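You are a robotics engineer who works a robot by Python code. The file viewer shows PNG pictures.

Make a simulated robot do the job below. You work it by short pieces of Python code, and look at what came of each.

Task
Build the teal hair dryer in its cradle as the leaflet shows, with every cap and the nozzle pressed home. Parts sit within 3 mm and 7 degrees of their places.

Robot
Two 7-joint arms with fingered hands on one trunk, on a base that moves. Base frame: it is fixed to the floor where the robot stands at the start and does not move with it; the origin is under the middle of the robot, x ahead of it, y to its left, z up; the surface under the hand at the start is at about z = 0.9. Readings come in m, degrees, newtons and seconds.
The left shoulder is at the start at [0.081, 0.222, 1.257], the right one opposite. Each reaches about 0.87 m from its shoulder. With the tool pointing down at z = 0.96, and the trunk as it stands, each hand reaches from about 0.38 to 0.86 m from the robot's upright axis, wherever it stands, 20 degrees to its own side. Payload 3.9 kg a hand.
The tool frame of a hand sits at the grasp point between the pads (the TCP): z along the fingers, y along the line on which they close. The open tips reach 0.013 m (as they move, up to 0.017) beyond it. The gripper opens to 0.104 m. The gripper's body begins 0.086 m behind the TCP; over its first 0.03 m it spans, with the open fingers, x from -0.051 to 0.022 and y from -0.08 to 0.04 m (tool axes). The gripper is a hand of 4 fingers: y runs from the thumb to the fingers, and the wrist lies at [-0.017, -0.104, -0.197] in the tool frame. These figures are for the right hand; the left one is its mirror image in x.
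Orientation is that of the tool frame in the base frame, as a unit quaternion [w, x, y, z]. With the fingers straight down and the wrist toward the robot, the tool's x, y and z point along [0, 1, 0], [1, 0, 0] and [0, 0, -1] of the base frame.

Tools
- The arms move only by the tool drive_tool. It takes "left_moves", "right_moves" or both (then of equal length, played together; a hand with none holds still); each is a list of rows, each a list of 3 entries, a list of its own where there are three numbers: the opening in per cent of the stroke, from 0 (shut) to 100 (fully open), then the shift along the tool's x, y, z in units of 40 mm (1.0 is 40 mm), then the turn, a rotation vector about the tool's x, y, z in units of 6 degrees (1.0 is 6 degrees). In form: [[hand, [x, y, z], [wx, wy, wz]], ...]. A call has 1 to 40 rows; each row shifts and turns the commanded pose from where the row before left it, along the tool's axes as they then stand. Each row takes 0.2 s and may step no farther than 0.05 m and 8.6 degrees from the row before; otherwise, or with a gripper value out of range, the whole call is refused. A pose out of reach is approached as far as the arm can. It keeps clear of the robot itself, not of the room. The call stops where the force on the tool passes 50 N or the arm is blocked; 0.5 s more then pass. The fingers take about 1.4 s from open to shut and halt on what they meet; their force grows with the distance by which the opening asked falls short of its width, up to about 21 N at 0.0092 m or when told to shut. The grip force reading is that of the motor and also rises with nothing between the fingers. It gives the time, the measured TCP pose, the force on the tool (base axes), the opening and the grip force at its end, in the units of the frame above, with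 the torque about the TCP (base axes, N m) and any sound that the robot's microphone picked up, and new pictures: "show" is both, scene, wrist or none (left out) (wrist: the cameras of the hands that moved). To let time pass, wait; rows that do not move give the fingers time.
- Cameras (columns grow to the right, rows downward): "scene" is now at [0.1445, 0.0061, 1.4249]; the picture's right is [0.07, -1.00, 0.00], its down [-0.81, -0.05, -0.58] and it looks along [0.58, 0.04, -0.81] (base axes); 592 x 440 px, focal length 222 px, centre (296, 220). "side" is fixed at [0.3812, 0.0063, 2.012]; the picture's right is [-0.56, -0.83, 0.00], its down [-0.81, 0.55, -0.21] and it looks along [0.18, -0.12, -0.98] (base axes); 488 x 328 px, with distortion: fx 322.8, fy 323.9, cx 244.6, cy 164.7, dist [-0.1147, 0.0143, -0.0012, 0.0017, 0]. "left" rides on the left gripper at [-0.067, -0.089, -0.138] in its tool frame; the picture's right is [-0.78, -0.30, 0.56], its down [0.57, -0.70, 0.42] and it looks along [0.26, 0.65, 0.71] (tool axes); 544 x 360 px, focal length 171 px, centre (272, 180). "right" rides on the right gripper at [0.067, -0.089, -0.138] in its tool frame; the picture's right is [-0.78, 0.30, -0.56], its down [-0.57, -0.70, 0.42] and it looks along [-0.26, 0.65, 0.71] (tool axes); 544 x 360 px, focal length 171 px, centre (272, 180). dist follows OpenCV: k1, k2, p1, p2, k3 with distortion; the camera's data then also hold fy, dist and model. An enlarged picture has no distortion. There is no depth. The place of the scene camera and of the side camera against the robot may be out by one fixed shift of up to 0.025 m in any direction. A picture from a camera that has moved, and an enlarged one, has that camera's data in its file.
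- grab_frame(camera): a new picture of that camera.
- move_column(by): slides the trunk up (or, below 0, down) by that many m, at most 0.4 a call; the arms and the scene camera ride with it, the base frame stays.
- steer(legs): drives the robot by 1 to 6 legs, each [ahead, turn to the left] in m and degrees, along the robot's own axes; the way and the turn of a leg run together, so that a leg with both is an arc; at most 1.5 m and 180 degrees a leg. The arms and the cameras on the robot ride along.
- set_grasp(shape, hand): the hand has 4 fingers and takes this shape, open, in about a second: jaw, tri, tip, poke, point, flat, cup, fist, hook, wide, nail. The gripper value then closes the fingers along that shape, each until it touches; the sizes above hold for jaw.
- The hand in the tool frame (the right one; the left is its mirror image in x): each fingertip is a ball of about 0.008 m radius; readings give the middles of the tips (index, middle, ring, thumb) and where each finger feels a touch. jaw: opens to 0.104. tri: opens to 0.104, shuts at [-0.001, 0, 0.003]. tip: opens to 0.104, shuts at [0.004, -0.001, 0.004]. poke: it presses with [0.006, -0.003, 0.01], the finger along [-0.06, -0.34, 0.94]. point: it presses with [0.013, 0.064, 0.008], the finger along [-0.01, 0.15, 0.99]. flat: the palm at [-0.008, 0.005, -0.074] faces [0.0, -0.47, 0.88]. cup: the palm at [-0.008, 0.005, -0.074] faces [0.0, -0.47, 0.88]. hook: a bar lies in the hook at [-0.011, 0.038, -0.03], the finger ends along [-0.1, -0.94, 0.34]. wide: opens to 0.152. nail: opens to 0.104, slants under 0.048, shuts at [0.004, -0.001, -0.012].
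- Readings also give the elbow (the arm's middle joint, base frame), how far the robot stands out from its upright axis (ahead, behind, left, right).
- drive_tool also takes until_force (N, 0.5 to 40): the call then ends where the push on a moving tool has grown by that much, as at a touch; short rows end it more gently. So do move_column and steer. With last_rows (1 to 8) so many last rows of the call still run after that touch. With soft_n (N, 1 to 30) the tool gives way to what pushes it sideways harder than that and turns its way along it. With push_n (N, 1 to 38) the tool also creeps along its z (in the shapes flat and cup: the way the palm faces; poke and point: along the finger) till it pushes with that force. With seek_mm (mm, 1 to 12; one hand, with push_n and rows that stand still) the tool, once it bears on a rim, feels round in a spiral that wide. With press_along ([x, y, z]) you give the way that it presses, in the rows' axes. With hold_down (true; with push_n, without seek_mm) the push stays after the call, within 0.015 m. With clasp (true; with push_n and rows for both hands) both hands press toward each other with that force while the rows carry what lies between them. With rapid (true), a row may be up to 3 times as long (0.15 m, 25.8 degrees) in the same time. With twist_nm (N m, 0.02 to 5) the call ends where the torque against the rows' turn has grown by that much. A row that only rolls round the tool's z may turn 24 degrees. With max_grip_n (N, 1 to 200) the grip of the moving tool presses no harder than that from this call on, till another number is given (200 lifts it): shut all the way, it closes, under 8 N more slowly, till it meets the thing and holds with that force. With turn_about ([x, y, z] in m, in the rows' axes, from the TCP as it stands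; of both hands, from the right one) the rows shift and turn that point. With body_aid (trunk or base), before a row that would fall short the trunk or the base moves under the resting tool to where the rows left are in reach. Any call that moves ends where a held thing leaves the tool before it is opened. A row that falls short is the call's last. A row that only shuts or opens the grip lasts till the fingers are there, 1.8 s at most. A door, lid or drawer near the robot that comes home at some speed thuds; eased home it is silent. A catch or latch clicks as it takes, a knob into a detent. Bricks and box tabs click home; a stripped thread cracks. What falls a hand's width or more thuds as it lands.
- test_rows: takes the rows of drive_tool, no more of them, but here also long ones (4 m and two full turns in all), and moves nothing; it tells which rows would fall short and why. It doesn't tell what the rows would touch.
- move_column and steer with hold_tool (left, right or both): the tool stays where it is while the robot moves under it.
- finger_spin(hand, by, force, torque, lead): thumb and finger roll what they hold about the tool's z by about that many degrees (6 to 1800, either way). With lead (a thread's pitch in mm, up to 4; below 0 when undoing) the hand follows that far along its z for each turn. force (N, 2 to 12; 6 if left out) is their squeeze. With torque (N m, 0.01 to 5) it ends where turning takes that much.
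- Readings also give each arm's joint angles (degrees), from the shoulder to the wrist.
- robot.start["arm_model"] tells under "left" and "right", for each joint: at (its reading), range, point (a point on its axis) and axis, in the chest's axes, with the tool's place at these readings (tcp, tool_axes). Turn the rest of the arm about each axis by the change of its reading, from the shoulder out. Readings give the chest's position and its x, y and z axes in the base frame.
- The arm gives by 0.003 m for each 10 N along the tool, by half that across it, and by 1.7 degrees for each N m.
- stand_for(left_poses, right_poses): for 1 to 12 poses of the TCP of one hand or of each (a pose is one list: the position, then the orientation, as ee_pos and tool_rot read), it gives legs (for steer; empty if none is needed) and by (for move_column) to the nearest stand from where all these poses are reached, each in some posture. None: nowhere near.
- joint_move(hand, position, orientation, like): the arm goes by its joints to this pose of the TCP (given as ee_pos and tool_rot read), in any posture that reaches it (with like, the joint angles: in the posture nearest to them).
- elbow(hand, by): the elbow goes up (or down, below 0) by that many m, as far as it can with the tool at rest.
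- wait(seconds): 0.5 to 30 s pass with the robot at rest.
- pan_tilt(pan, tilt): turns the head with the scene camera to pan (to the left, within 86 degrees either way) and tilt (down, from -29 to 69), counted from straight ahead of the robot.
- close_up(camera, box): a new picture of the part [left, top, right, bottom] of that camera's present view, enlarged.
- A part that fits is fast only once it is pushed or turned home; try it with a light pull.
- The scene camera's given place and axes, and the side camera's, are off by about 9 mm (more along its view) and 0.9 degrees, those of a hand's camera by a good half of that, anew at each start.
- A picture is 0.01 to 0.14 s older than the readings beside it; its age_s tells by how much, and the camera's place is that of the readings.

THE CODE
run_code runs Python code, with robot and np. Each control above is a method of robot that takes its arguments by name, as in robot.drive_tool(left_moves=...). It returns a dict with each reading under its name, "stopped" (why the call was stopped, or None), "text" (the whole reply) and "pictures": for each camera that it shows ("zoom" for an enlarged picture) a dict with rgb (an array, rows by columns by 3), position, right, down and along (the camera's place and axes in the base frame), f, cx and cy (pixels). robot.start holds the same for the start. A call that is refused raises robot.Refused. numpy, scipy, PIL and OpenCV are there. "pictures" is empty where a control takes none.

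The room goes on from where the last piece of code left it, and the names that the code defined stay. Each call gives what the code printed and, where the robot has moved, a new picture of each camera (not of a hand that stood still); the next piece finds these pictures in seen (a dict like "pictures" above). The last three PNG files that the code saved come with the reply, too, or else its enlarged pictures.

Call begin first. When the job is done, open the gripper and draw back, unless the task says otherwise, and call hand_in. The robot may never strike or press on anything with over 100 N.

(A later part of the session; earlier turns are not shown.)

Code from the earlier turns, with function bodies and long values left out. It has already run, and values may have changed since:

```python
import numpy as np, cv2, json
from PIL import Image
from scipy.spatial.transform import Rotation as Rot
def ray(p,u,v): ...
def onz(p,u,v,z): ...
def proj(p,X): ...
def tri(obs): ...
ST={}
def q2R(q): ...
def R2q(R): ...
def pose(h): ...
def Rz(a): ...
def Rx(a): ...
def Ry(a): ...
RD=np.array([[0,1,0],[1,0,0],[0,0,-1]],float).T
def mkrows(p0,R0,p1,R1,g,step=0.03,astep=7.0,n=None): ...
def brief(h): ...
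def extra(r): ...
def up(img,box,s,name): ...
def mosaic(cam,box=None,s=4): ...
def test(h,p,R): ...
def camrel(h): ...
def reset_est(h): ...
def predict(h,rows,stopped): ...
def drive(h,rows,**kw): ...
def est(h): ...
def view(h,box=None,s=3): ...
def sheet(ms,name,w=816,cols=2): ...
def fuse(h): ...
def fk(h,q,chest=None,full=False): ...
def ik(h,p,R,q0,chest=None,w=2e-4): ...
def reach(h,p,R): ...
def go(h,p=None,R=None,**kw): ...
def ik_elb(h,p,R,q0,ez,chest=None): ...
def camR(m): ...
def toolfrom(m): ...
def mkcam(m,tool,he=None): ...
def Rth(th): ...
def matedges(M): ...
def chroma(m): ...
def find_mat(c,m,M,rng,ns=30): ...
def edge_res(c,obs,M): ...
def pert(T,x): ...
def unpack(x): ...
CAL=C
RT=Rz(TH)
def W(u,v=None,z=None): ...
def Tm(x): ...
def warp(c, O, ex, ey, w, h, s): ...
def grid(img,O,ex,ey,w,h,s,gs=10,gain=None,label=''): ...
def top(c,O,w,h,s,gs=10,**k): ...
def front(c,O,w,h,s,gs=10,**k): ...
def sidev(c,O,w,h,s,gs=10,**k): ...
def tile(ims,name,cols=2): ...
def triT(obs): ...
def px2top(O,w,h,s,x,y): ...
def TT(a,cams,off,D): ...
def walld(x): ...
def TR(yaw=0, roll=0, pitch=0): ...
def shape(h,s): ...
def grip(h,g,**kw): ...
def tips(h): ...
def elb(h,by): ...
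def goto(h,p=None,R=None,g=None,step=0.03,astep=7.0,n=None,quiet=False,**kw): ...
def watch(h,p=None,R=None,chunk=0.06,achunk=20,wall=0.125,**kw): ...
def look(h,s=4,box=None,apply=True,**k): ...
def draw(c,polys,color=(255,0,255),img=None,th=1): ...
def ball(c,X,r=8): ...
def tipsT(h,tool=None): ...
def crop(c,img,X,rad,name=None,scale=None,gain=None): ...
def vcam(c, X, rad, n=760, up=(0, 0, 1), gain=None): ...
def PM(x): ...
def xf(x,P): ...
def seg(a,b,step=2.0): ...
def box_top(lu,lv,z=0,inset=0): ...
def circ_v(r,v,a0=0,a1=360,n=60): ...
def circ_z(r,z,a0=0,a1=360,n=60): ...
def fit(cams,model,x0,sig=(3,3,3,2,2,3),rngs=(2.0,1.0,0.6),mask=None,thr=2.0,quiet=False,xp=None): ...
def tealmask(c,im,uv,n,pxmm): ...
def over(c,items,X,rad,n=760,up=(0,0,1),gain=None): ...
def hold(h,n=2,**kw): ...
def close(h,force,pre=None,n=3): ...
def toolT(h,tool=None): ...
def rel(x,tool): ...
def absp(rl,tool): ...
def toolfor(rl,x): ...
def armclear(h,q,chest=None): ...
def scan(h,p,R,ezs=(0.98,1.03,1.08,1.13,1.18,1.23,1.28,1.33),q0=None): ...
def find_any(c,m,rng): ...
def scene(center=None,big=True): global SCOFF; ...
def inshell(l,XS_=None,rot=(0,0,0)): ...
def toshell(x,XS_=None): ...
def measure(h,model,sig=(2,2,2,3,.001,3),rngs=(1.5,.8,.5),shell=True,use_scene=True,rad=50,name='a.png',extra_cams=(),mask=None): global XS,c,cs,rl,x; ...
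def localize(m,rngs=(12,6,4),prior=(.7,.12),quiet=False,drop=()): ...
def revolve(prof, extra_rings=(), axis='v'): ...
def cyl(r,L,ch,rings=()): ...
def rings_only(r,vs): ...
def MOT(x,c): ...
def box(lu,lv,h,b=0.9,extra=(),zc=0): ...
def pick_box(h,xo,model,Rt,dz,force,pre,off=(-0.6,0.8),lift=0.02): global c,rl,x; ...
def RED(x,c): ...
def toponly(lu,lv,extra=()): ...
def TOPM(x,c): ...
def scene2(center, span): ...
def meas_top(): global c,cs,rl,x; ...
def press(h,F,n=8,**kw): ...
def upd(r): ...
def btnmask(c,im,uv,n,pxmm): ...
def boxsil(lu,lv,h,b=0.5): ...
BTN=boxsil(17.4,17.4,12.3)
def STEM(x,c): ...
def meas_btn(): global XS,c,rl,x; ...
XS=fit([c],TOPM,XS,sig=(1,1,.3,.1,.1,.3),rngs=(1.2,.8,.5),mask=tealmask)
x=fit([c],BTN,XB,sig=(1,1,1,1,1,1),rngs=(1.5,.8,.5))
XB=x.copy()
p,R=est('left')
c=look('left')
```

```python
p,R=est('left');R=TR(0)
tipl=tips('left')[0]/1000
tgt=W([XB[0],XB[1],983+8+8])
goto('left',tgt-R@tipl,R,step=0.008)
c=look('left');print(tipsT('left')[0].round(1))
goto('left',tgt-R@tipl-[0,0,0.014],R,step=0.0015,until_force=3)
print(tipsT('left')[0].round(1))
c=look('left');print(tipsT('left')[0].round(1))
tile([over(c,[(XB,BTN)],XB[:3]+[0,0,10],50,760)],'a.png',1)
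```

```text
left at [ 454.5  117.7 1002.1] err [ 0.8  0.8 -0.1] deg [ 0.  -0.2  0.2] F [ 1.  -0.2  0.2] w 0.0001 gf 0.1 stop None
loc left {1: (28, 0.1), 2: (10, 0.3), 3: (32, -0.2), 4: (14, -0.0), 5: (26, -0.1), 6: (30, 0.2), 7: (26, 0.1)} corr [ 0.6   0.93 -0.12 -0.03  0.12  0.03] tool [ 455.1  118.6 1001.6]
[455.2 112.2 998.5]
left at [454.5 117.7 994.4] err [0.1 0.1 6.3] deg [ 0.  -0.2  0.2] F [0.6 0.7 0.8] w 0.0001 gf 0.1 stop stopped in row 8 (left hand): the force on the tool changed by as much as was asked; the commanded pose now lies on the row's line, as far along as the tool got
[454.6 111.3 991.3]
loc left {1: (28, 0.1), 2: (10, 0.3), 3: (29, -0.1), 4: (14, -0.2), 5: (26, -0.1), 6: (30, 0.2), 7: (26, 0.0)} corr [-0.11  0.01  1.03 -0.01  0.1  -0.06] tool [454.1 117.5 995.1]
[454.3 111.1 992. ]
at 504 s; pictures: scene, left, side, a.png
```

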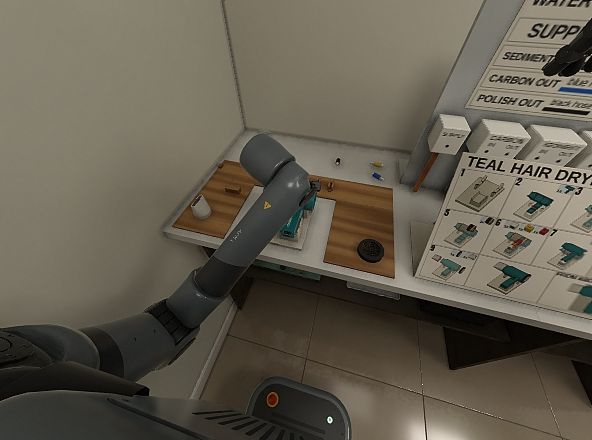

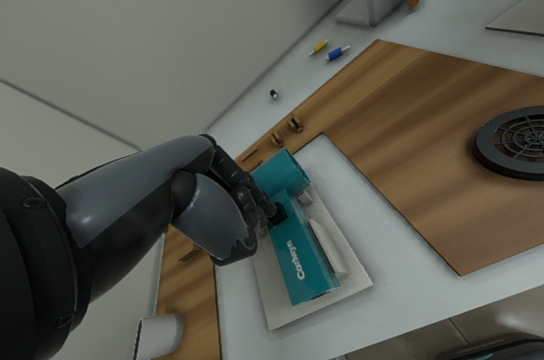

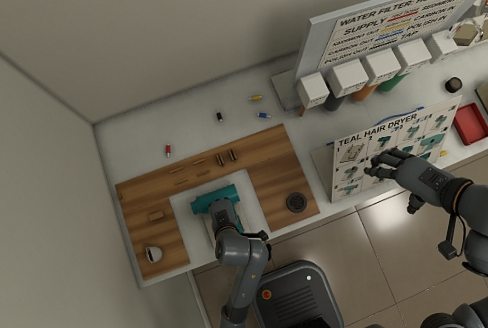

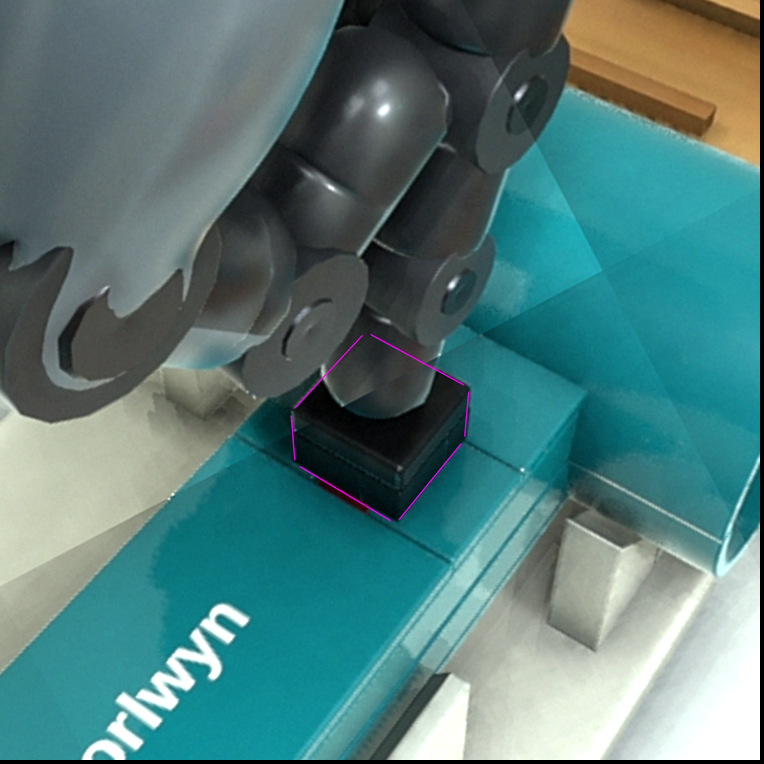

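```python
r=press('left',15,n=12,press_along=[0,0,1]);print(r['text'][:300]);print(tips('left').round(1))
```

```text
** HEARD snap at 506.7
press 15 moved [-0.2 -0.  -1.1] at [454.3 117.6 993.3] F [ 1.   0.9 13.9] now [ 0.2  1.7 15.6] None
heard snap
clock: 506.7
left_ee_pos: [0.469, 0.015, 0.9933]
left_tool_rot: [0.009, 0.78, 0.626, 0.004]
left_contact_force: [0.6, 1.6, 15.6]
left_mean force: [1.2, 0.68, 13.87]
left_moment: [-0.11, -0.01, 0.04]
left_width: 0.0001
left_finger_force: 0.1
left_shape: poke
left_fingertips: [[-0.0077, -0.001, 0.0034
[[ -7.7  -1.    3.4]
 [ 10.9  -3.3 -46.5]
 [ 30.4  -6.3 -54.2]
 [ -7.3  -4.1 -39.6]]
at 507 s; pictures: scene, side
```

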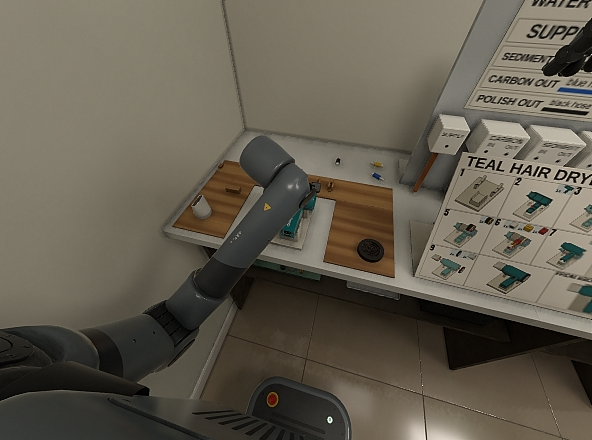

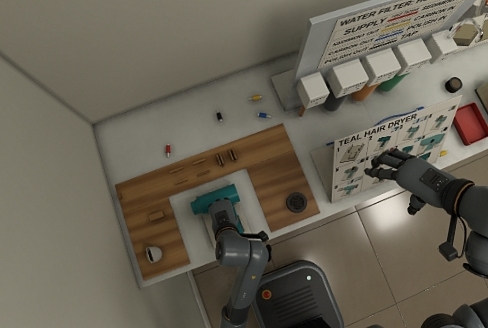

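```python
p,R=est('left');goto('left',p+[0,0,0.05],R,step=0.008)
shape('left','tri')
c=look('left')
XS=fit([c],TOPM,XS,sig=(1,1,.3,.1,.1,.3),rngs=(1.2,.8,.5),mask=tealmask)
x=fit([c],BTN,XB,sig=(1,1,1,1,1,1),rngs=(1.5,.8,.5));print('in shell',toshell(x).round(2))
tile([over(c,[(x,BTN),(XS,TOPM)],XB[:3]+[20,0,0],90,760)],'a.png',1)
z=robot.close_up(camera='scene',box=[410,235,500,300])['pictures']['zoom'];Image.fromarray(z['rgb']).resize((1184,int(1184*z['rgb'].shape[0]/z['rgb'].shape[1])),Image.LANCZOS).save('b.png')
print(z['rgb'].shape)
```

```text
left at [ 455.9  118.2 1036. ] err [ 1.7  0.6 -7.4] deg [0.3 0.6 0. ] F [ 0.7  0.2 -0.2] w 0.0001 gf 0.0 stop None
loc left {1: (31, 0.1), 2: (10, 0.1), 3: (36, -0.2), 4: (19, 0.1), 5: (30, -0.2), 6: (29, 0.2), 7: (28, -0.0)} corr [-0.37 -0.09 -0.27  0.11  0.26 -0.03] tool [ 455.3  117.5 1035.7]
fit [508.31 110.52 957.58  -0.1   -0.03  -0.47] n 190 med 0.1 sd [0.09 0.1  0.19 0.09 0.09 0.07]
fit [454.66 110.59 977.53   0.03  -0.7    0.57] n 116 med 0.05 sd [0.31 0.22 0.62 0.74 0.87 0.56]
in shell [-53.63  -0.41  19.98   0.14  -0.67   1.04]
(440, 592, 3)
at 509 s; pictures: scene, left, side, a.png, b.png
```

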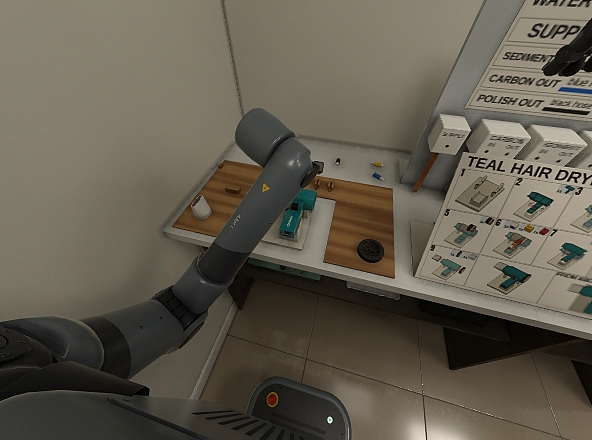

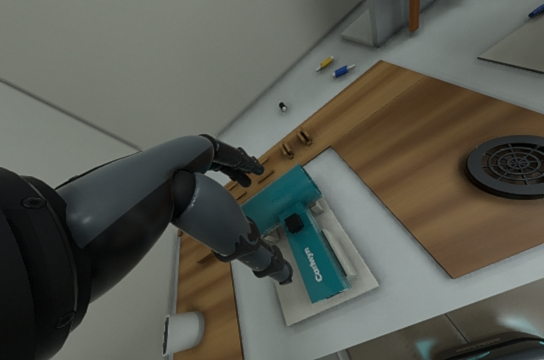

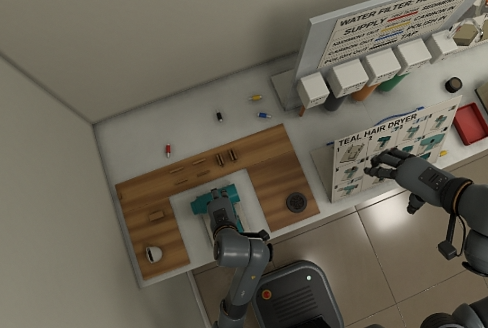

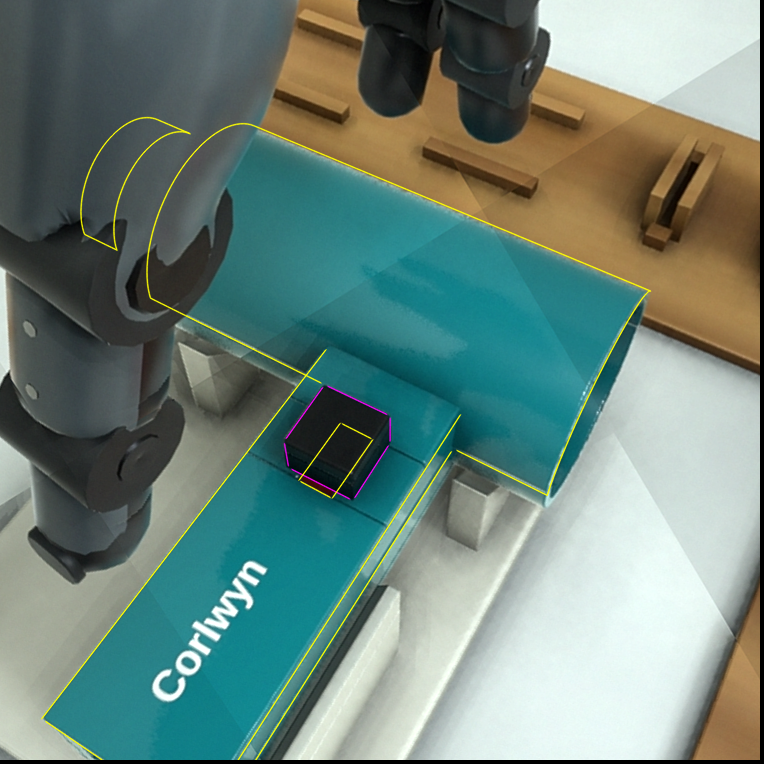

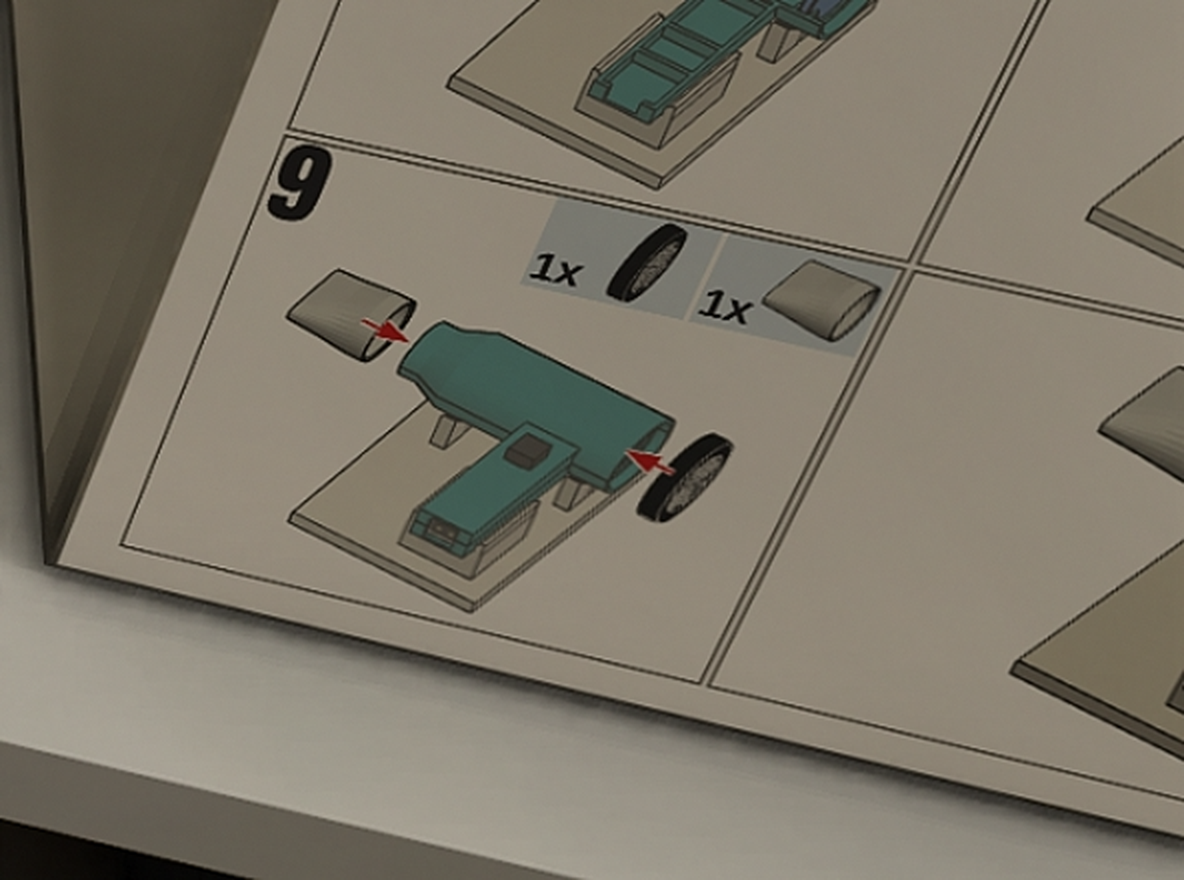

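```python
print({k:(v['range'] if isinstance(v,dict) else v) for k,v in robot.start['arm_model']['left'].items()} if isinstance(robot.start['arm_model']['left'],dict) else robot.start['arm_model']['left'])
for name,P,R in [('cap pick -45',(410,-107,921),TR(0,-45)),('cap pick -35',(410,-107,921),TR(0,-35)),('cap place 45',(509,64,958),TR(0,45)),('cap place 55',(509,64,958),TR(0,55)),
                 ('noz pick 55',(418,391,931),TR(0,55)),('noz pick 62',(418,391,931),TR(0,62)),('noz place -35',(509,255,958),TR(0,-35)),('noz place -28',(509,255,958),TR(0,-28))]:
    print(name);scan('left',W(P),R)
```

```text
{'at': [33.69, 31.15, -0.99, 124.15, 30.65, -115.15, 27.03], 'range': [[-66.0, 170.0], [-23.0, 147.0], [-147.0, 147.0], [2.0, 144.0], [-164.0, 164.0], [-115.0, 115.0], [-172.0, 172.0]], 'point': [[0.0697, 0.1535, 0.0001], [0.0811, 0.222, 0.0034], [0.1278, 0.2627, -0.0573], [0.2617, 0.3523, -0.1835], [0.3312, 0.316, -0.1021], [0.4435, 0.2755, 0.1059], [0.4766, 0.2755, 0.062]], 'axis': [[0.0001, -0.9553, -0.2955], [0.8319, -0.1639, 0.5301], [-0.5385, -0.4691, 0.7], [0.1196, -0.8648, -0.4876], [-0.388, 0.4114, -0.8248], [-0.3629, -0.8908, -0.2735], [-0.6019, 0.0001, 0.7985]], 'slides': [False, False, False, False, False, False, False], 'tcp': [0.548, 0.2587, -0.0906], 'tool_axes': [[0.0001, 1.0, 0.0], [1.0, -0.0001, 0.0002], [0.0002, 0.0, -1.0]]}
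cap pick -45
   left [ 10.  19. -45. 112.  10. -50.  72.] elbow [ 49. 270. 980.] leaf,wall (71, 120)
   left [ 24.  34. -59. 112.   7. -43.  97.] elbow [ 111.  332. 1030.] leaf,wall (71, 58)
   left [ 36.  43. -72. 112.   2. -39. 116.] elbow [ 155.  356. 1080.] leaf,wall (71, 34)
   left [ 49.  47. -85. 111.  -4. -36. 134.] elbow [ 192.  361. 1130.] leaf,wall (71, 29)
   left [ 62.  49. -99. 110. -11. -34. 153.] elbow [ 222.  353. 1180.] leaf,wall (71, 37)
   left [  76.   47. -112.  108.  -18.  -33.  172.] elbow [ 247.  332. 1230.] leaf,wall (71, 58)
cap pick -35
   left [ 13.  15. -46. 111.   5. -61.  70.] elbow [ 63. 252. 980.] leaf,wall (71, 138)
   left [ 27.  31. -60. 113.   8. -56.  91.] elbow [ 126.  315. 1030.] leaf,wall (71, 75)
   left [ 39.  39. -71. 113.   9. -52. 106.] elbow [ 169.  340. 1080.] leaf,wall (71, 50)
   left [ 51.  44. -83. 114.   8. -48. 120.] elbow [ 202.  347. 1130.] leaf,wall (71, 43)
   left [ 63.  46. -96. 113.   6. -44. 134.] elbow [ 229.  342. 1180.] leaf,wall (71, 48)
   left [  76.   46. -108.  113.    3.  -41.  148.] elbow [ 251.  325. 1230.] leaf,wall (71, 65)
   left [  89.   42. -121.  111.   -2.  -38.  165.] elbow [ 266.  295. 1280.] leaf,wall (71, 95)
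cap place 45
   left [  36.    3.  -43.   77.  -29. -100.   27.] elbow [ 166.  173. 1030.] leaf,wall (106, 191)
   left [  49.   18.  -62.   83.   -3. -106.   43.] elbow [ 216.  227. 1080.] leaf,wall (106, 163)
   left [  59.   25.  -75.   87.   14. -106.   55.] elbow [ 245.  246. 1130.] leaf,wall (106, 144)
   left [  70.   28.  -87.   90.   27. -103.   64.] elbow [ 265.  250. 1180.] leaf,wall (106, 140)
   left [ 81.  30. -99.  92.  39. -98.  73.] elbow [ 278.  241. 1230.] leaf,wall (106, 149)
   left [  92.   28. -111.   93.   51.  -91.   80.] elbow [ 283.  219. 1280.] leaf,wall (106, 171)
   left [ 104.   23. -123.   94.   62.  -82.   86.] elbow [ 279.  180. 1330.] leaf,wall (106, 197)
cap place 55
   left [ 36.  -2. -43.  69. -39. -99.  23.] elbow [ 161.  150. 1030.] leaf,wall (81, 191)
   left [  50.   13.  -66.   76.   -8. -109.   39.] elbow [ 217.  205. 1080.] leaf,wall (81, 185)
   left [  61.   20.  -80.   80.   11. -110.   51.] elbow [ 249.  221. 1130.] leaf,wall (81, 169)
   left [  72.   23.  -92.   83.   27. -107.   61.] elbow [ 269.  221. 1180.] leaf,wall (81, 169)
   left [  83.   23. -104.   86.   41. -103.   70.] elbow [ 281.  207. 1230.] leaf,wall (81, 183)
   left [  95.   20. -116.   87.   55.  -95.   77.] elbow [ 284.  179. 1280.] leaf,wall (81, 196)
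   left [ 108.   13. -130.   88.   70.  -83.   83.] elbow [ 271.  128. 1330.] leaf,wall (81, 198)
noz pick 55
   left [ -4.  22. -13. 108. -37. -73.   3.] elbow [-16. 301. 980.] leaf,wall (416, 39)
   left [  0.  42. -26. 111. -25. -81.  19.] elbow [   2.  385. 1030.] leaf,wall (416, 5)
   left [  6.  56. -37. 113. -16. -85.  31.] elbow [  25.  429. 1080.] leaf,wall (416, -39)
   left [ 15.  67. -49. 115.  -8. -86.  42.] elbow [  50.  453. 1130.] leaf,wall (416, -63)
   left [ 28.  75. -66. 117.  -2. -86.  52.] elbow [  78.  464. 1180.] leaf,wall (416, -74)
   left [ 48.  80. -90. 118.   4. -85.  62.] elbow [ 108.  462. 1230.] leaf,wall (416, -72)
   left [  73.   79. -118.  119.   10.  -83.   73.] elbow [ 142.  445. 1280.] leaf,wall (416, -55)
   left [  94.   72. -143.  120.   16.  -79.   85.] elbow [ 178.  411. 1330.] leaf,wall (416, -21)
noz pick 62
   left [ -4.  22. -16. 105. -45. -72.   4.] elbow [-17. 301. 980.] leaf,wall (400, 39)
   left [  2.  42. -30. 108. -31. -83.  19.] elbow [   8.  384. 1030.] leaf,wall (400, 6)
   left [  9.  56. -42. 110. -21. -88.  31.] elbow [  36.  426. 1080.] leaf,wall (400, -36)
   left [ 19.  66. -56. 112. -12. -90.  42.] elbow [  65.  449. 1130.] leaf,wall (400, -59)
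   left [ 34.  73. -75. 114.  -4. -92.  52.] elbow [  97.  457. 1180.] leaf,wall (400, -67)
   left [ 55.  76. -99. 116.   3. -91.  63.] elbow [ 130.  450. 1230.] leaf,wall (400, -60)
   left [  77.   74. -125.  117.   11.  -89.   74.] elbow [ 166.  429. 1280.] leaf,wall (400, -39)
   left [  96.   64. -147.  118.   20.  -84.   87.] elbow [ 205.  385. 1329.] leaf,wall (400, 5)
noz place -35
   left [ 19.  10.  20. 100.  40. -86.   7.] elbow [100. 252. 994.] leaf,wall (439, 34)
   left [ 11.  36.   1. 102.  60. -67.  22.] elbow [  62.  367. 1030.] leaf,wall (439, 23)
   left [ 12.  52. -10. 103.  70. -54.  28.] elbow [  55.  420. 1080.] leaf,wall (439, -30)
   left [ 15.  64. -21. 103.  78. -43.  32.] elbow [  59.  451. 1130.] leaf,wall (439, -61)
   left [ 22.  74. -34. 104.  85. -33.  35.] elbow [  70.  467. 1180.] leaf,wall (439, -77)
   left [ 36.  82. -54. 105.  93. -23.  35.] elbow [  85.  471. 1230.] leaf,wall (439, -81)
   left [ 60.  86. -83. 105. 105. -14.  31.] elbow [ 107.  463. 1280.] leaf,wall (439, -73)
   left [  88.   83. -114.  100.  145.  -10.   -0.] elbow [ 138.  440. 1330.] leaf,wall (439, -50)
noz place -28
   left [ 19.   9.  17. 102.  33. -86.   6.] elbow [100. 247. 993.] leaf,wall (439, 53)
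   left [ 12.  36.  -1. 104.  53. -69.  24.] elbow [  65.  365. 1030.] leaf,wall (439, 25)
   left [ 13.  52. -12. 105.  62. -57.  32.] elbow [  60.  419. 1080.] leaf,wall (439, -29)
   left [ 16.  64. -22. 106.  68. -47.  37.] elbow [  63.  450. 1130.] leaf,wall (439, -60)
   left [ 23.  74. -36. 107.  73. -37.  42.] elbow [  72.  466. 1180.] leaf,wall (439, -76)
   left [ 37.  82. -55. 108.  77. -27.  47.] elbow [  86.  471. 1230.] leaf,wall (439, -81)
   left [ 60.  87. -84. 108.  78. -16.  52.] elbow [ 105.  464. 1280.] leaf,wall (439, -74)
   left [  89.   84. -122.  107.   68.   -3.   70.] elbow [ 131.  444. 1330.] leaf,wall (439, -54)
at 509 s; pictures: none, as the robot has not moved
```

```python
shape('left','tip');print(tips('left').round(1))
watch('left',W((430,20,1040)),TR(0,-15),chunk=0.04,achunk=12)
watch('left',W((410,-75,985)),TR(0,-42),chunk=0.04,achunk=12)
for g in(90,80,70,62):
    grip('left',g);hold('left',1);print(g,ST['left_width'],tips('left').round(1).tolist())
grip('left',90)
c=look('left');C1=c
cs=scene((410,-107,915));CS1=cs
tile([over(k,[],(410,-107,915),55,800) for k in(c,cs)],'a.png',2)
```

```text
[[-12.1  58.3   3.9]
 [ 10.8  -3.5 -44.2]
 [ 30.4  -6.3 -54.2]
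 [  0.2 -59.9   0. ]]
left at [ 430.    19.9 1039.8] err [-0.1 -0.7 -0.8] deg [ 0.1  0.1 -0.1] F [ 0.9 -0.3 -0.9] w 0.0979 gf 0.2 stop None
   q [21.5, 13.3, -28.6, 124.3, 9.9, -97.2, 47.9] elbow [110. 241. 998.] wall 0.234 chest z 1.253 out [0.594, 0.241, 0.337, 0.556]
left at [410.  -74.8 985. ] err [-0.2  0.8 -0.1] deg [ 0.3  0.  -0. ] F [-0.2 -0.4 -0.8] w 0.0978 gf 0.1 stop None
   q [8.8, 13.9, -36.5, 121.7, 13.1, -65.7, 62.1] elbow [ 47. 251. 976.] wall 0.224 chest z 1.2525 out [0.575, 0.241, 0.343, 0.555]
90 0.094 [[-11.9, 53.9, 4.7], [11.0, -3.1, -45.7], [30.4, -6.3, -54.2], [-1.2, -55.1, 2.6]]
80 0.0856 [[-10.8, 47.6, 5.2], [11.0, -3.1, -45.7], [30.4, -6.3, -54.2], [-0.9, -50.4, 3.0]]
70 0.0731 [[-10.6, 43.3, 5.4], [11.0, -3.1, -45.7], [30.4, -6.3, -54.2], [-0.6, -44.9, 2.8]]
62 0.0665 [[-9.8, 38.6, 4.8], [11.0, -3.1, -45.7], [30.4, -6.3, -54.2], [-0.1, -41.1, 3.2]]
loc left {3: (19, -0.4), 4: (50, 0.2), 5: (50, -0.3), 6: (13, 0.2)} corr [ 0.38  1.45  1.72  0.02  0.15 -0.07] tool [409.8 -73.1 986.7]
scene loc 377 [0. 1. 2. 3. 4. 5. 6. 7.] 0.05 [-1.56  9.27 14.94 -0.04  0.36 -0.23]
at 522 s; pictures: scene, left, side, a.png
```

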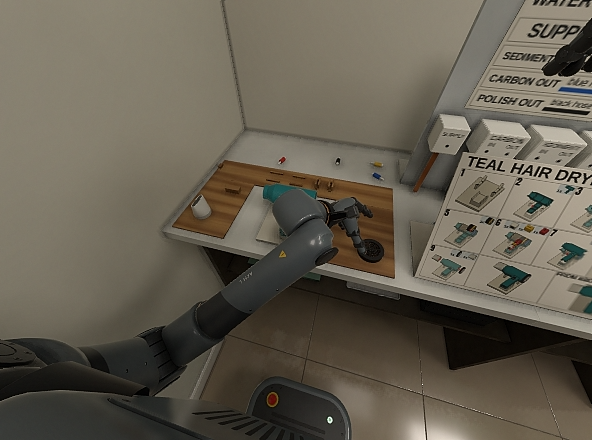

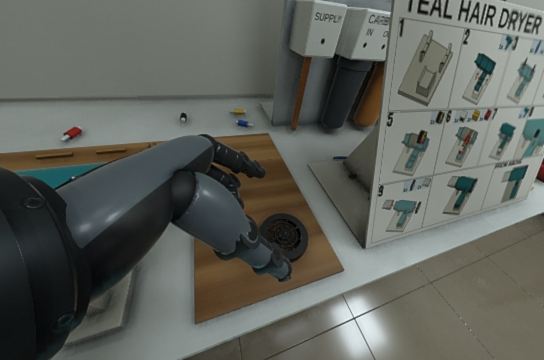

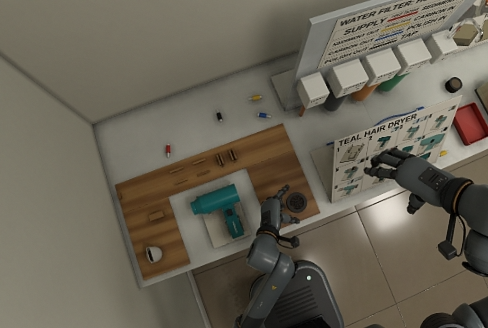

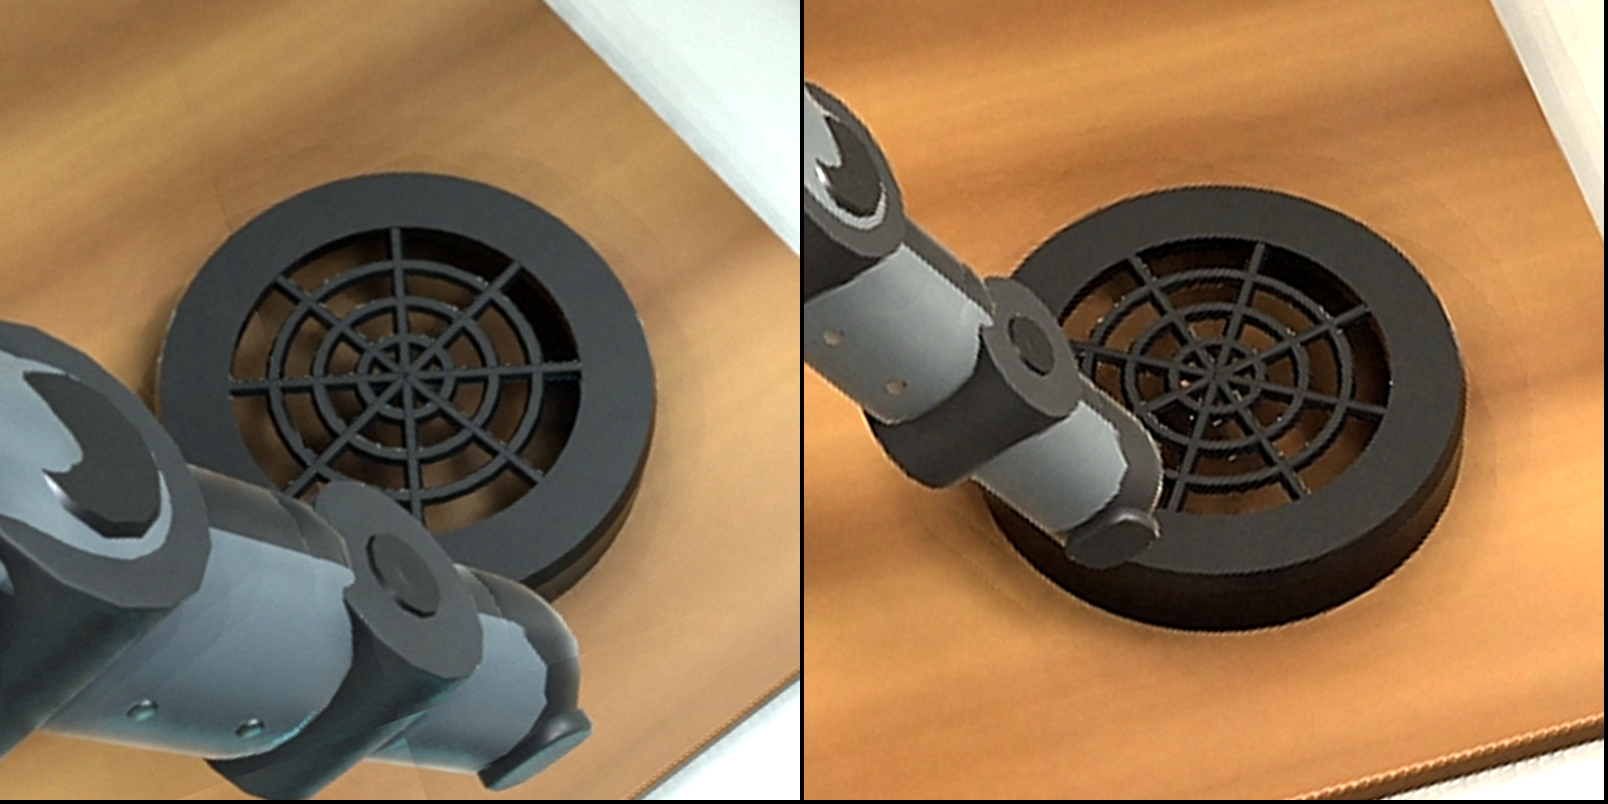

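```python
def capmodel(r=33.4,H=14,ri=23.5,spokes=True):
    # local frame: axis v; grille face at v=0, skirt to v=+H
    body=revolve([(r,0),(r,H)])
    th=np.radians(np.arange(0,361,4));er=np.c_[np.cos(th),0*th,np.sin(th)]
    def mod(x,c):
        t,R=PM(x);o=R.T@(Tm(c['position'])-t);out=body(x,c)
        if o[1]<0:
            P=ri*er;ok=((o-P)*er).sum(1)>0   # near half of the opening: clean occluding edge
            idx=np.where(ok)[0];sp=np.split(idx,np.where(np.diff(idx)>1)[0]+1)
            out+=[P[s] for s in sp if len(s)>1]
        return out
    return mod
def capx(u,v,z,yaw=0): return np.r_[u,v,z,np.degrees(Rot.from_matrix(Rz(yaw)@Rx(-90)).as_rotvec())]
for k in (C1,CS1): pass
tile([top(k,np.array([411,-107.5,920.5]),84,84,9) for k in(C1,CS1,CAL[3],CAL[7])],'a.png',2)
```

```text
at 522 s; pictures: a.png
```

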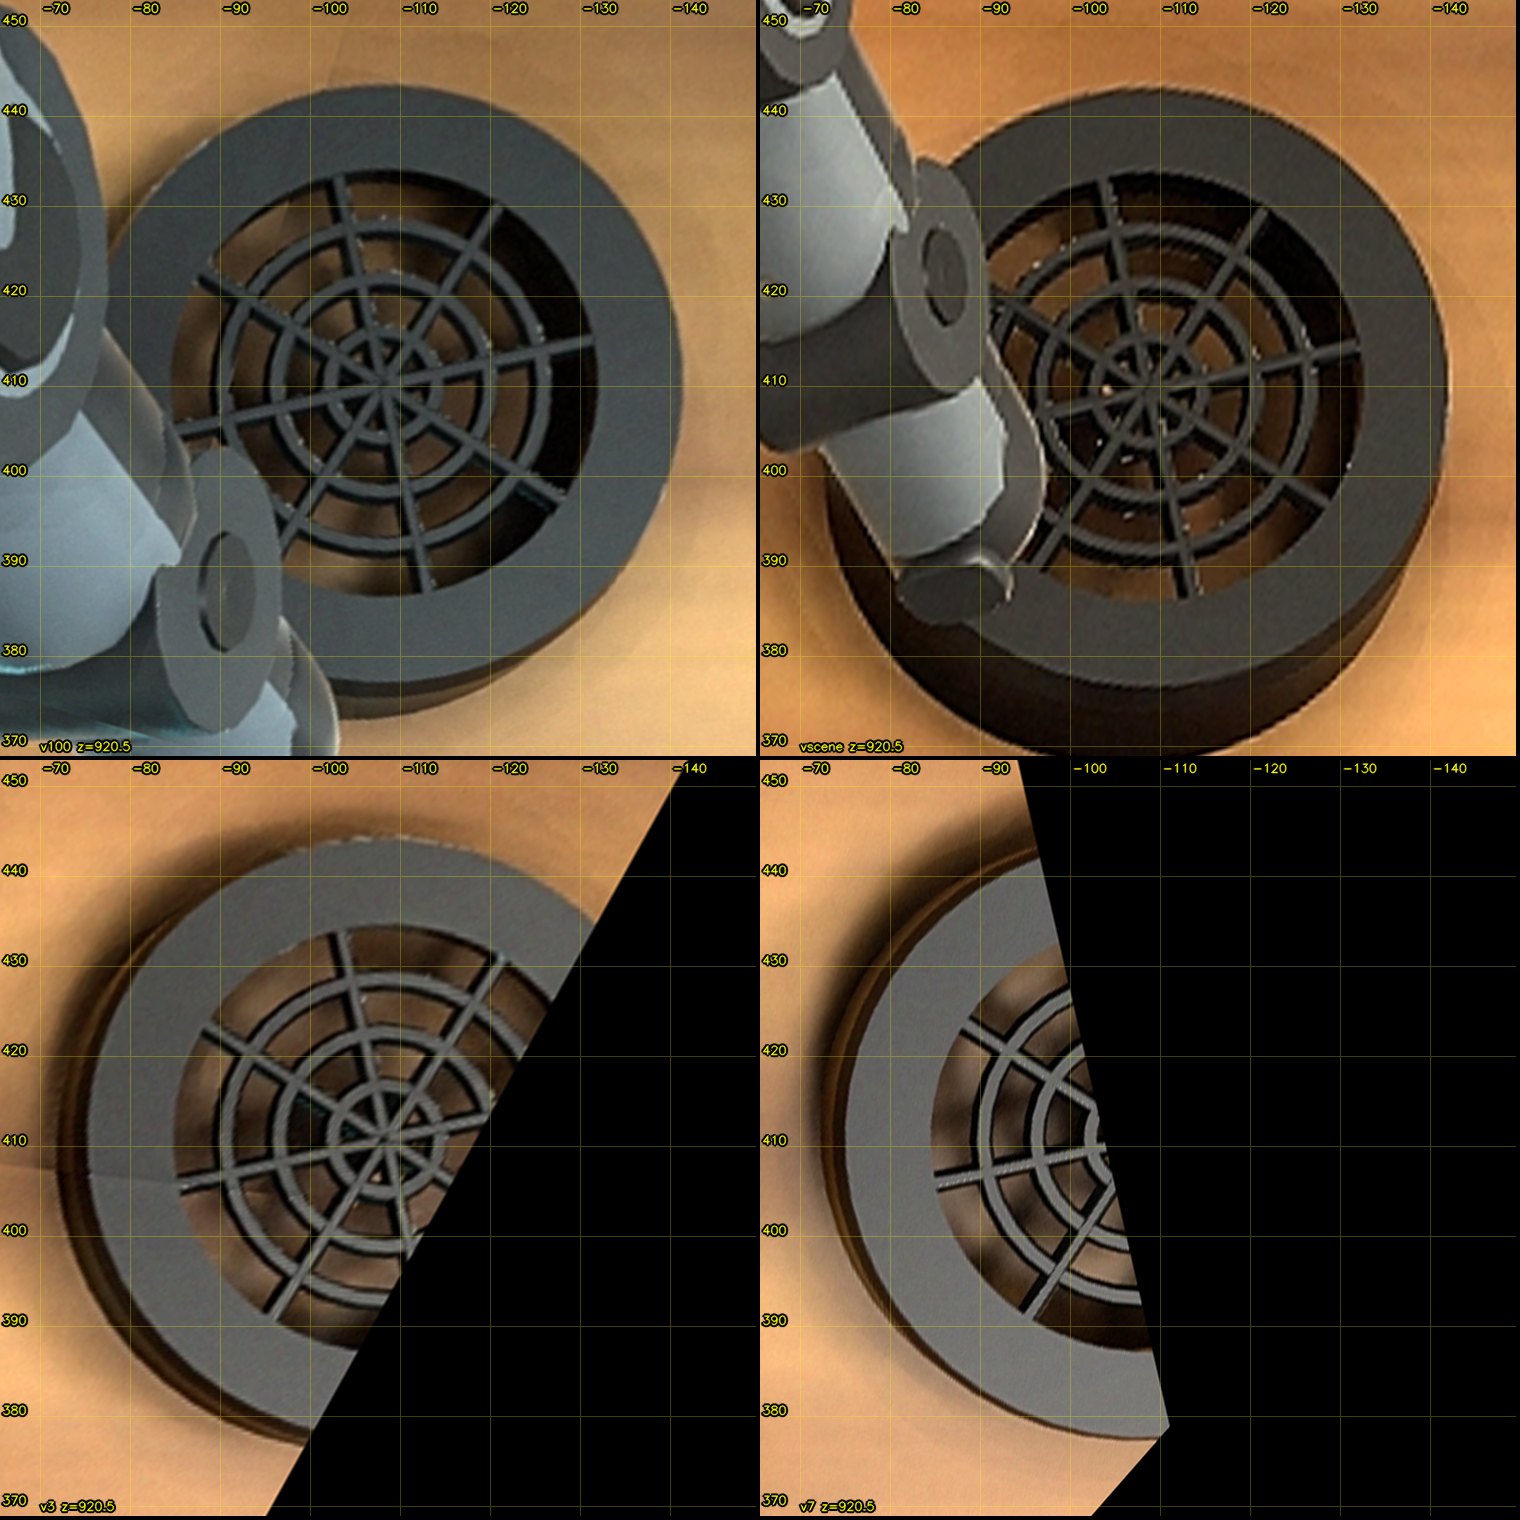

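```python
print(Tm(CS1['position']),Tm(C1['position']))
cams=[C1,CS1,CAL[3],CAL[7],CAL[8],CAL[14]]
for H in(12,13,14,15,16):
    print(H,end=' ');x=fit(cams,capmodel(33.3,H),capx(410.4,-108,906.5+H),sig=(2,2,.01,.01,.01,.01),rngs=(1.5,.8,.5))
x=fit(cams,capmodel(33.3,14),capx(410.4,-108,920.5),sig=(2,2,2,.01,.01,.01),rngs=(1.5,.8,.5))
tile([over(k,[(x,capmodel(33.3,14))],(410,-107,913),42,540) for k in cams],'a.png',3)
tile([front(CS1,np.array([377.1,-108,915]),60,30,12,gs=5),sidev(CAL[3],np.array([410,-74.7,915]),60,30,12,gs=5)],'b.png',2)
```

```text
[  53.315     5.5981 1414.6966] [ 316.8805  -38.2626 1133.4563]
12 fit [ 411.17 -108.86  918.5   -90.     -0.     -0.  ] n 621 med 0.19 sd [0.03 0.04 0.01 0.01 0.01 0.01]
13 fit [ 410.68 -108.32  919.5   -90.     -0.     -0.  ] n 659 med 0.21 sd [0.04 0.04 0.01 0.01 0.01 0.01]
14 fit [ 410.42 -108.14  920.5   -90.      0.      0.  ] n 645 med 0.2 sd [0.03 0.03 0.01 0.01 0.01 0.01]
15 fit [ 410.48 -107.86  921.5   -90.      0.      0.  ] n 593 med 0.2 sd [0.03 0.03 0.01 0.01 0.01 0.01]
16 fit [ 410.47 -107.65  922.5   -90.      0.      0.  ] n 561 med 0.21 sd [0.04 0.04 0.01 0.01 0.01 0.01]
fit [ 410.83 -108.55  919.37  -90.     -0.     -0.  ] n 684 med 0.16 sd [0.04 0.04 0.08 0.01 0.01 0.01]
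at 522 s; pictures: a.png, b.png
```

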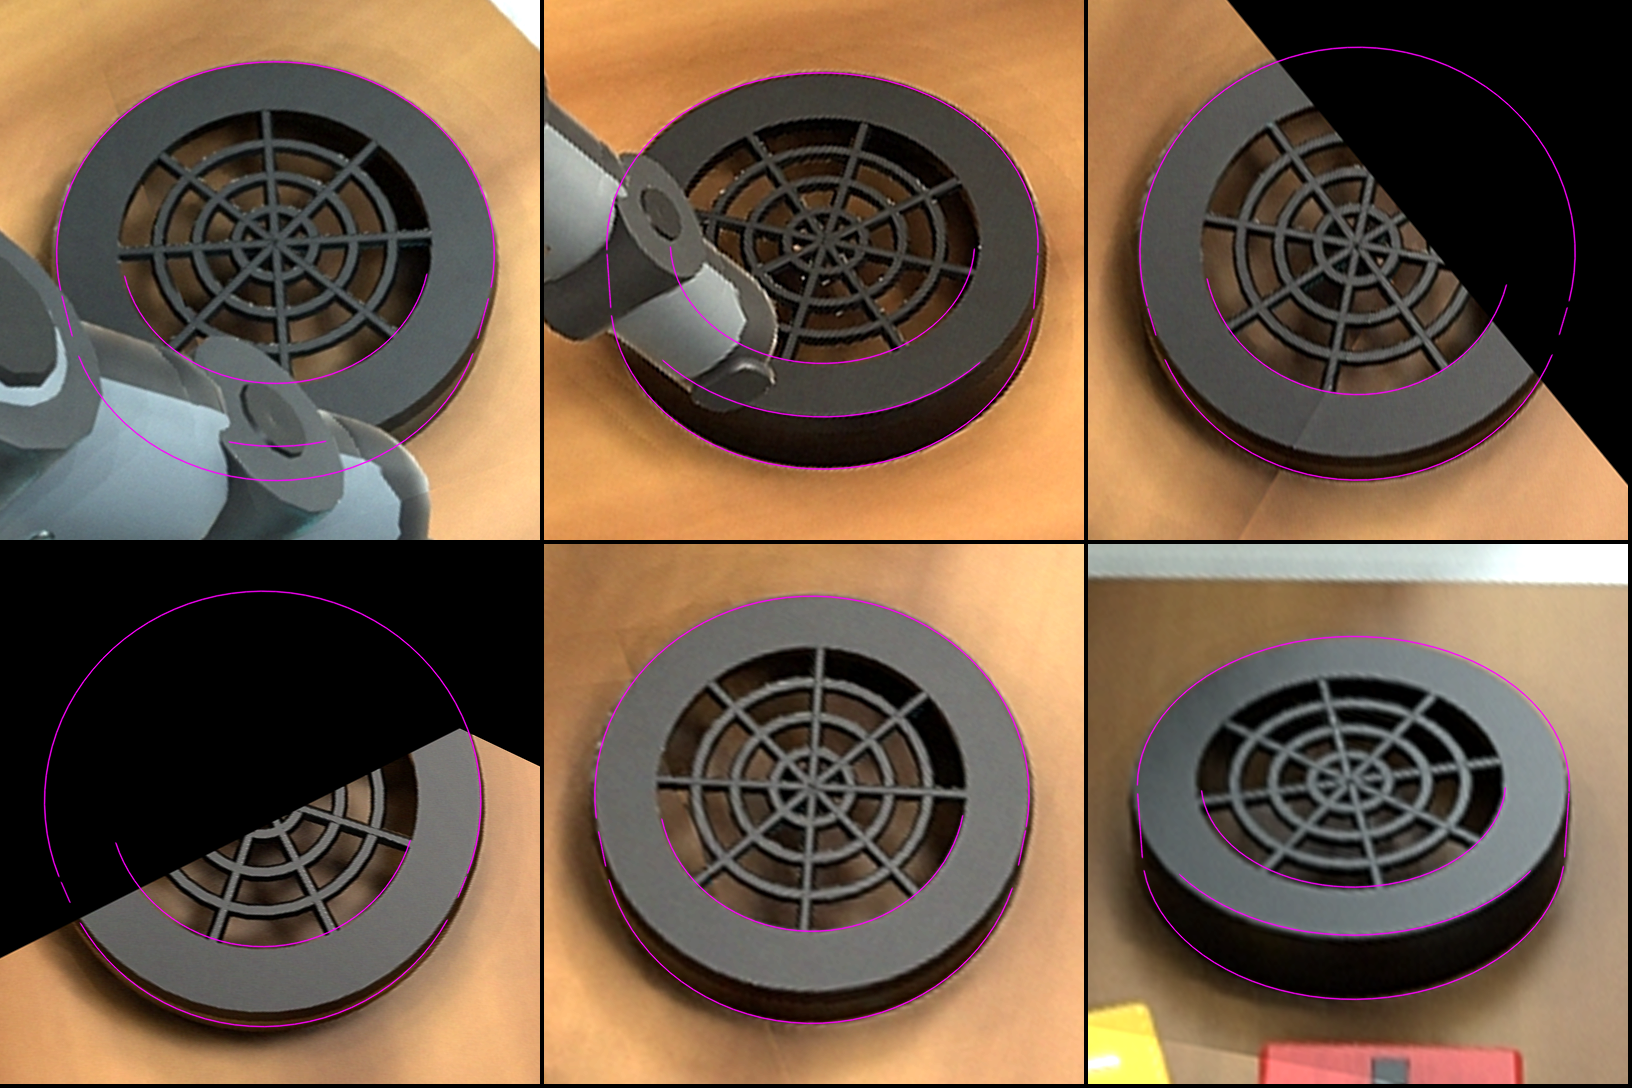

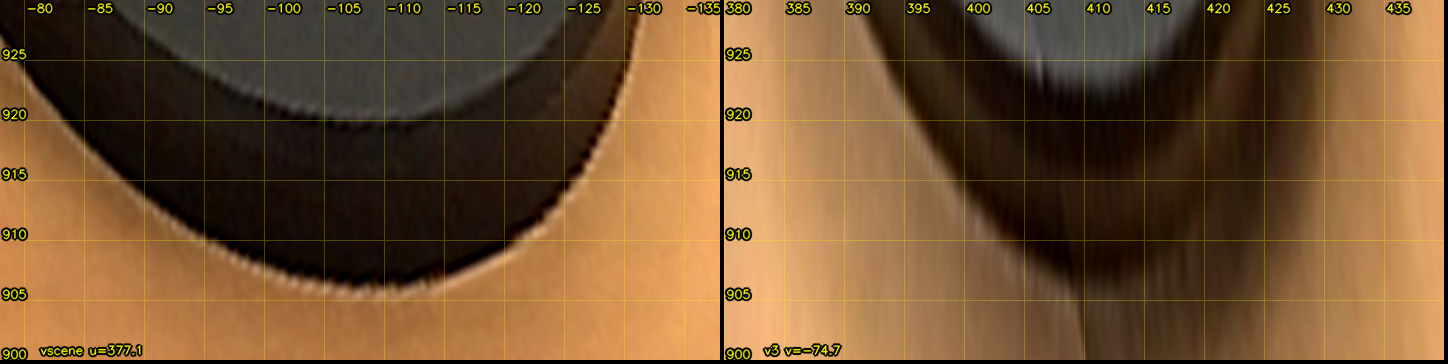

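```python
CAP=capmodel(33.5,13.5)
XC=capx(410.6,-108.3,920,12.2)
ti,tt=np.array([-9.8,38.6,4.8]),np.array([-0.1,-41.1,3.2])
gm=(ti+tt)/2;d=(ti-tt)/np.linalg.norm(ti-tt)
zg=np.array([0,0,1.])-d*d[2];zg/=np.linalg.norm(zg);G=np.c_[np.cross(d,zg),d,zg]   # grasp frame in tool
def gpose(P,yaw,roll):
    R=RT@Rz(yaw)@Rx(roll)@RD@G.T
    return W(P)-R@gm/1000,R
p,R=gpose((410.6,-108.3,940),12.2,-45)
scan('left',p,R)
grip('left',78)
watch('left',p,R,chunk=0.03,achunk=10,step=0.012)
c=look('left');print(tipsT('left').round(1))
cs=scene((410,-107,915))
x=fit([c,cs],CAP,XC,sig=(2,2,.3,.01,.01,.01),rngs=(1.5,.8,.5))
tile([over(k,[(x,CAP)],(410,-107,925),70,800) for k in(c,cs)],'a.png',2)
```

```text
left [-10. -17. -36. 111. -18. -59.  59.] elbow [-48. 101. 980.] leaf,wall (75, 190)
left at [ 409.6 -102.2  939. ] err [-1.4 -1.5 -1.3] deg [-0.4  0.2  0.1] F [-0.1 -0.4  0. ] w 0.0855 gf 0.1 stop None
   q [5.2, 9.8, -46.5, 113.0, -11.1, -60.7, 89.4] elbow [ 25. 227. 967.] wall 0.248 chest z 1.2523 out [0.566, 0.241, 0.321, 0.556]
loc left {2: (15, 0.7), 4: (49, -0.3), 5: (50, -0.0), 6: (27, 0.3)} corr [-0.58 -0.1   0.65  0.01  0.11 -0.02] tool [ 408.7 -102.8  939.1]
[[ 457.   -98.7  939.7]
 [ 395.6  -64.9  964.4]
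 [ 385.2  -47.8  956.3]
 [ 362.9 -120.   940. ]]
scene loc 383 [0. 1. 2. 3. 4. 5. 6. 7.] 0.06 [-1.65  9.35 14.88 -0.05  0.37 -0.24]
fit [ 409.86 -108.92  920.03  -89.63   -9.58    9.58] n 210 med 0.18 sd [0.16 0.09 0.23 0.01 0.01 0.01]
at 525 s; pictures: scene, left, side, a.png
```

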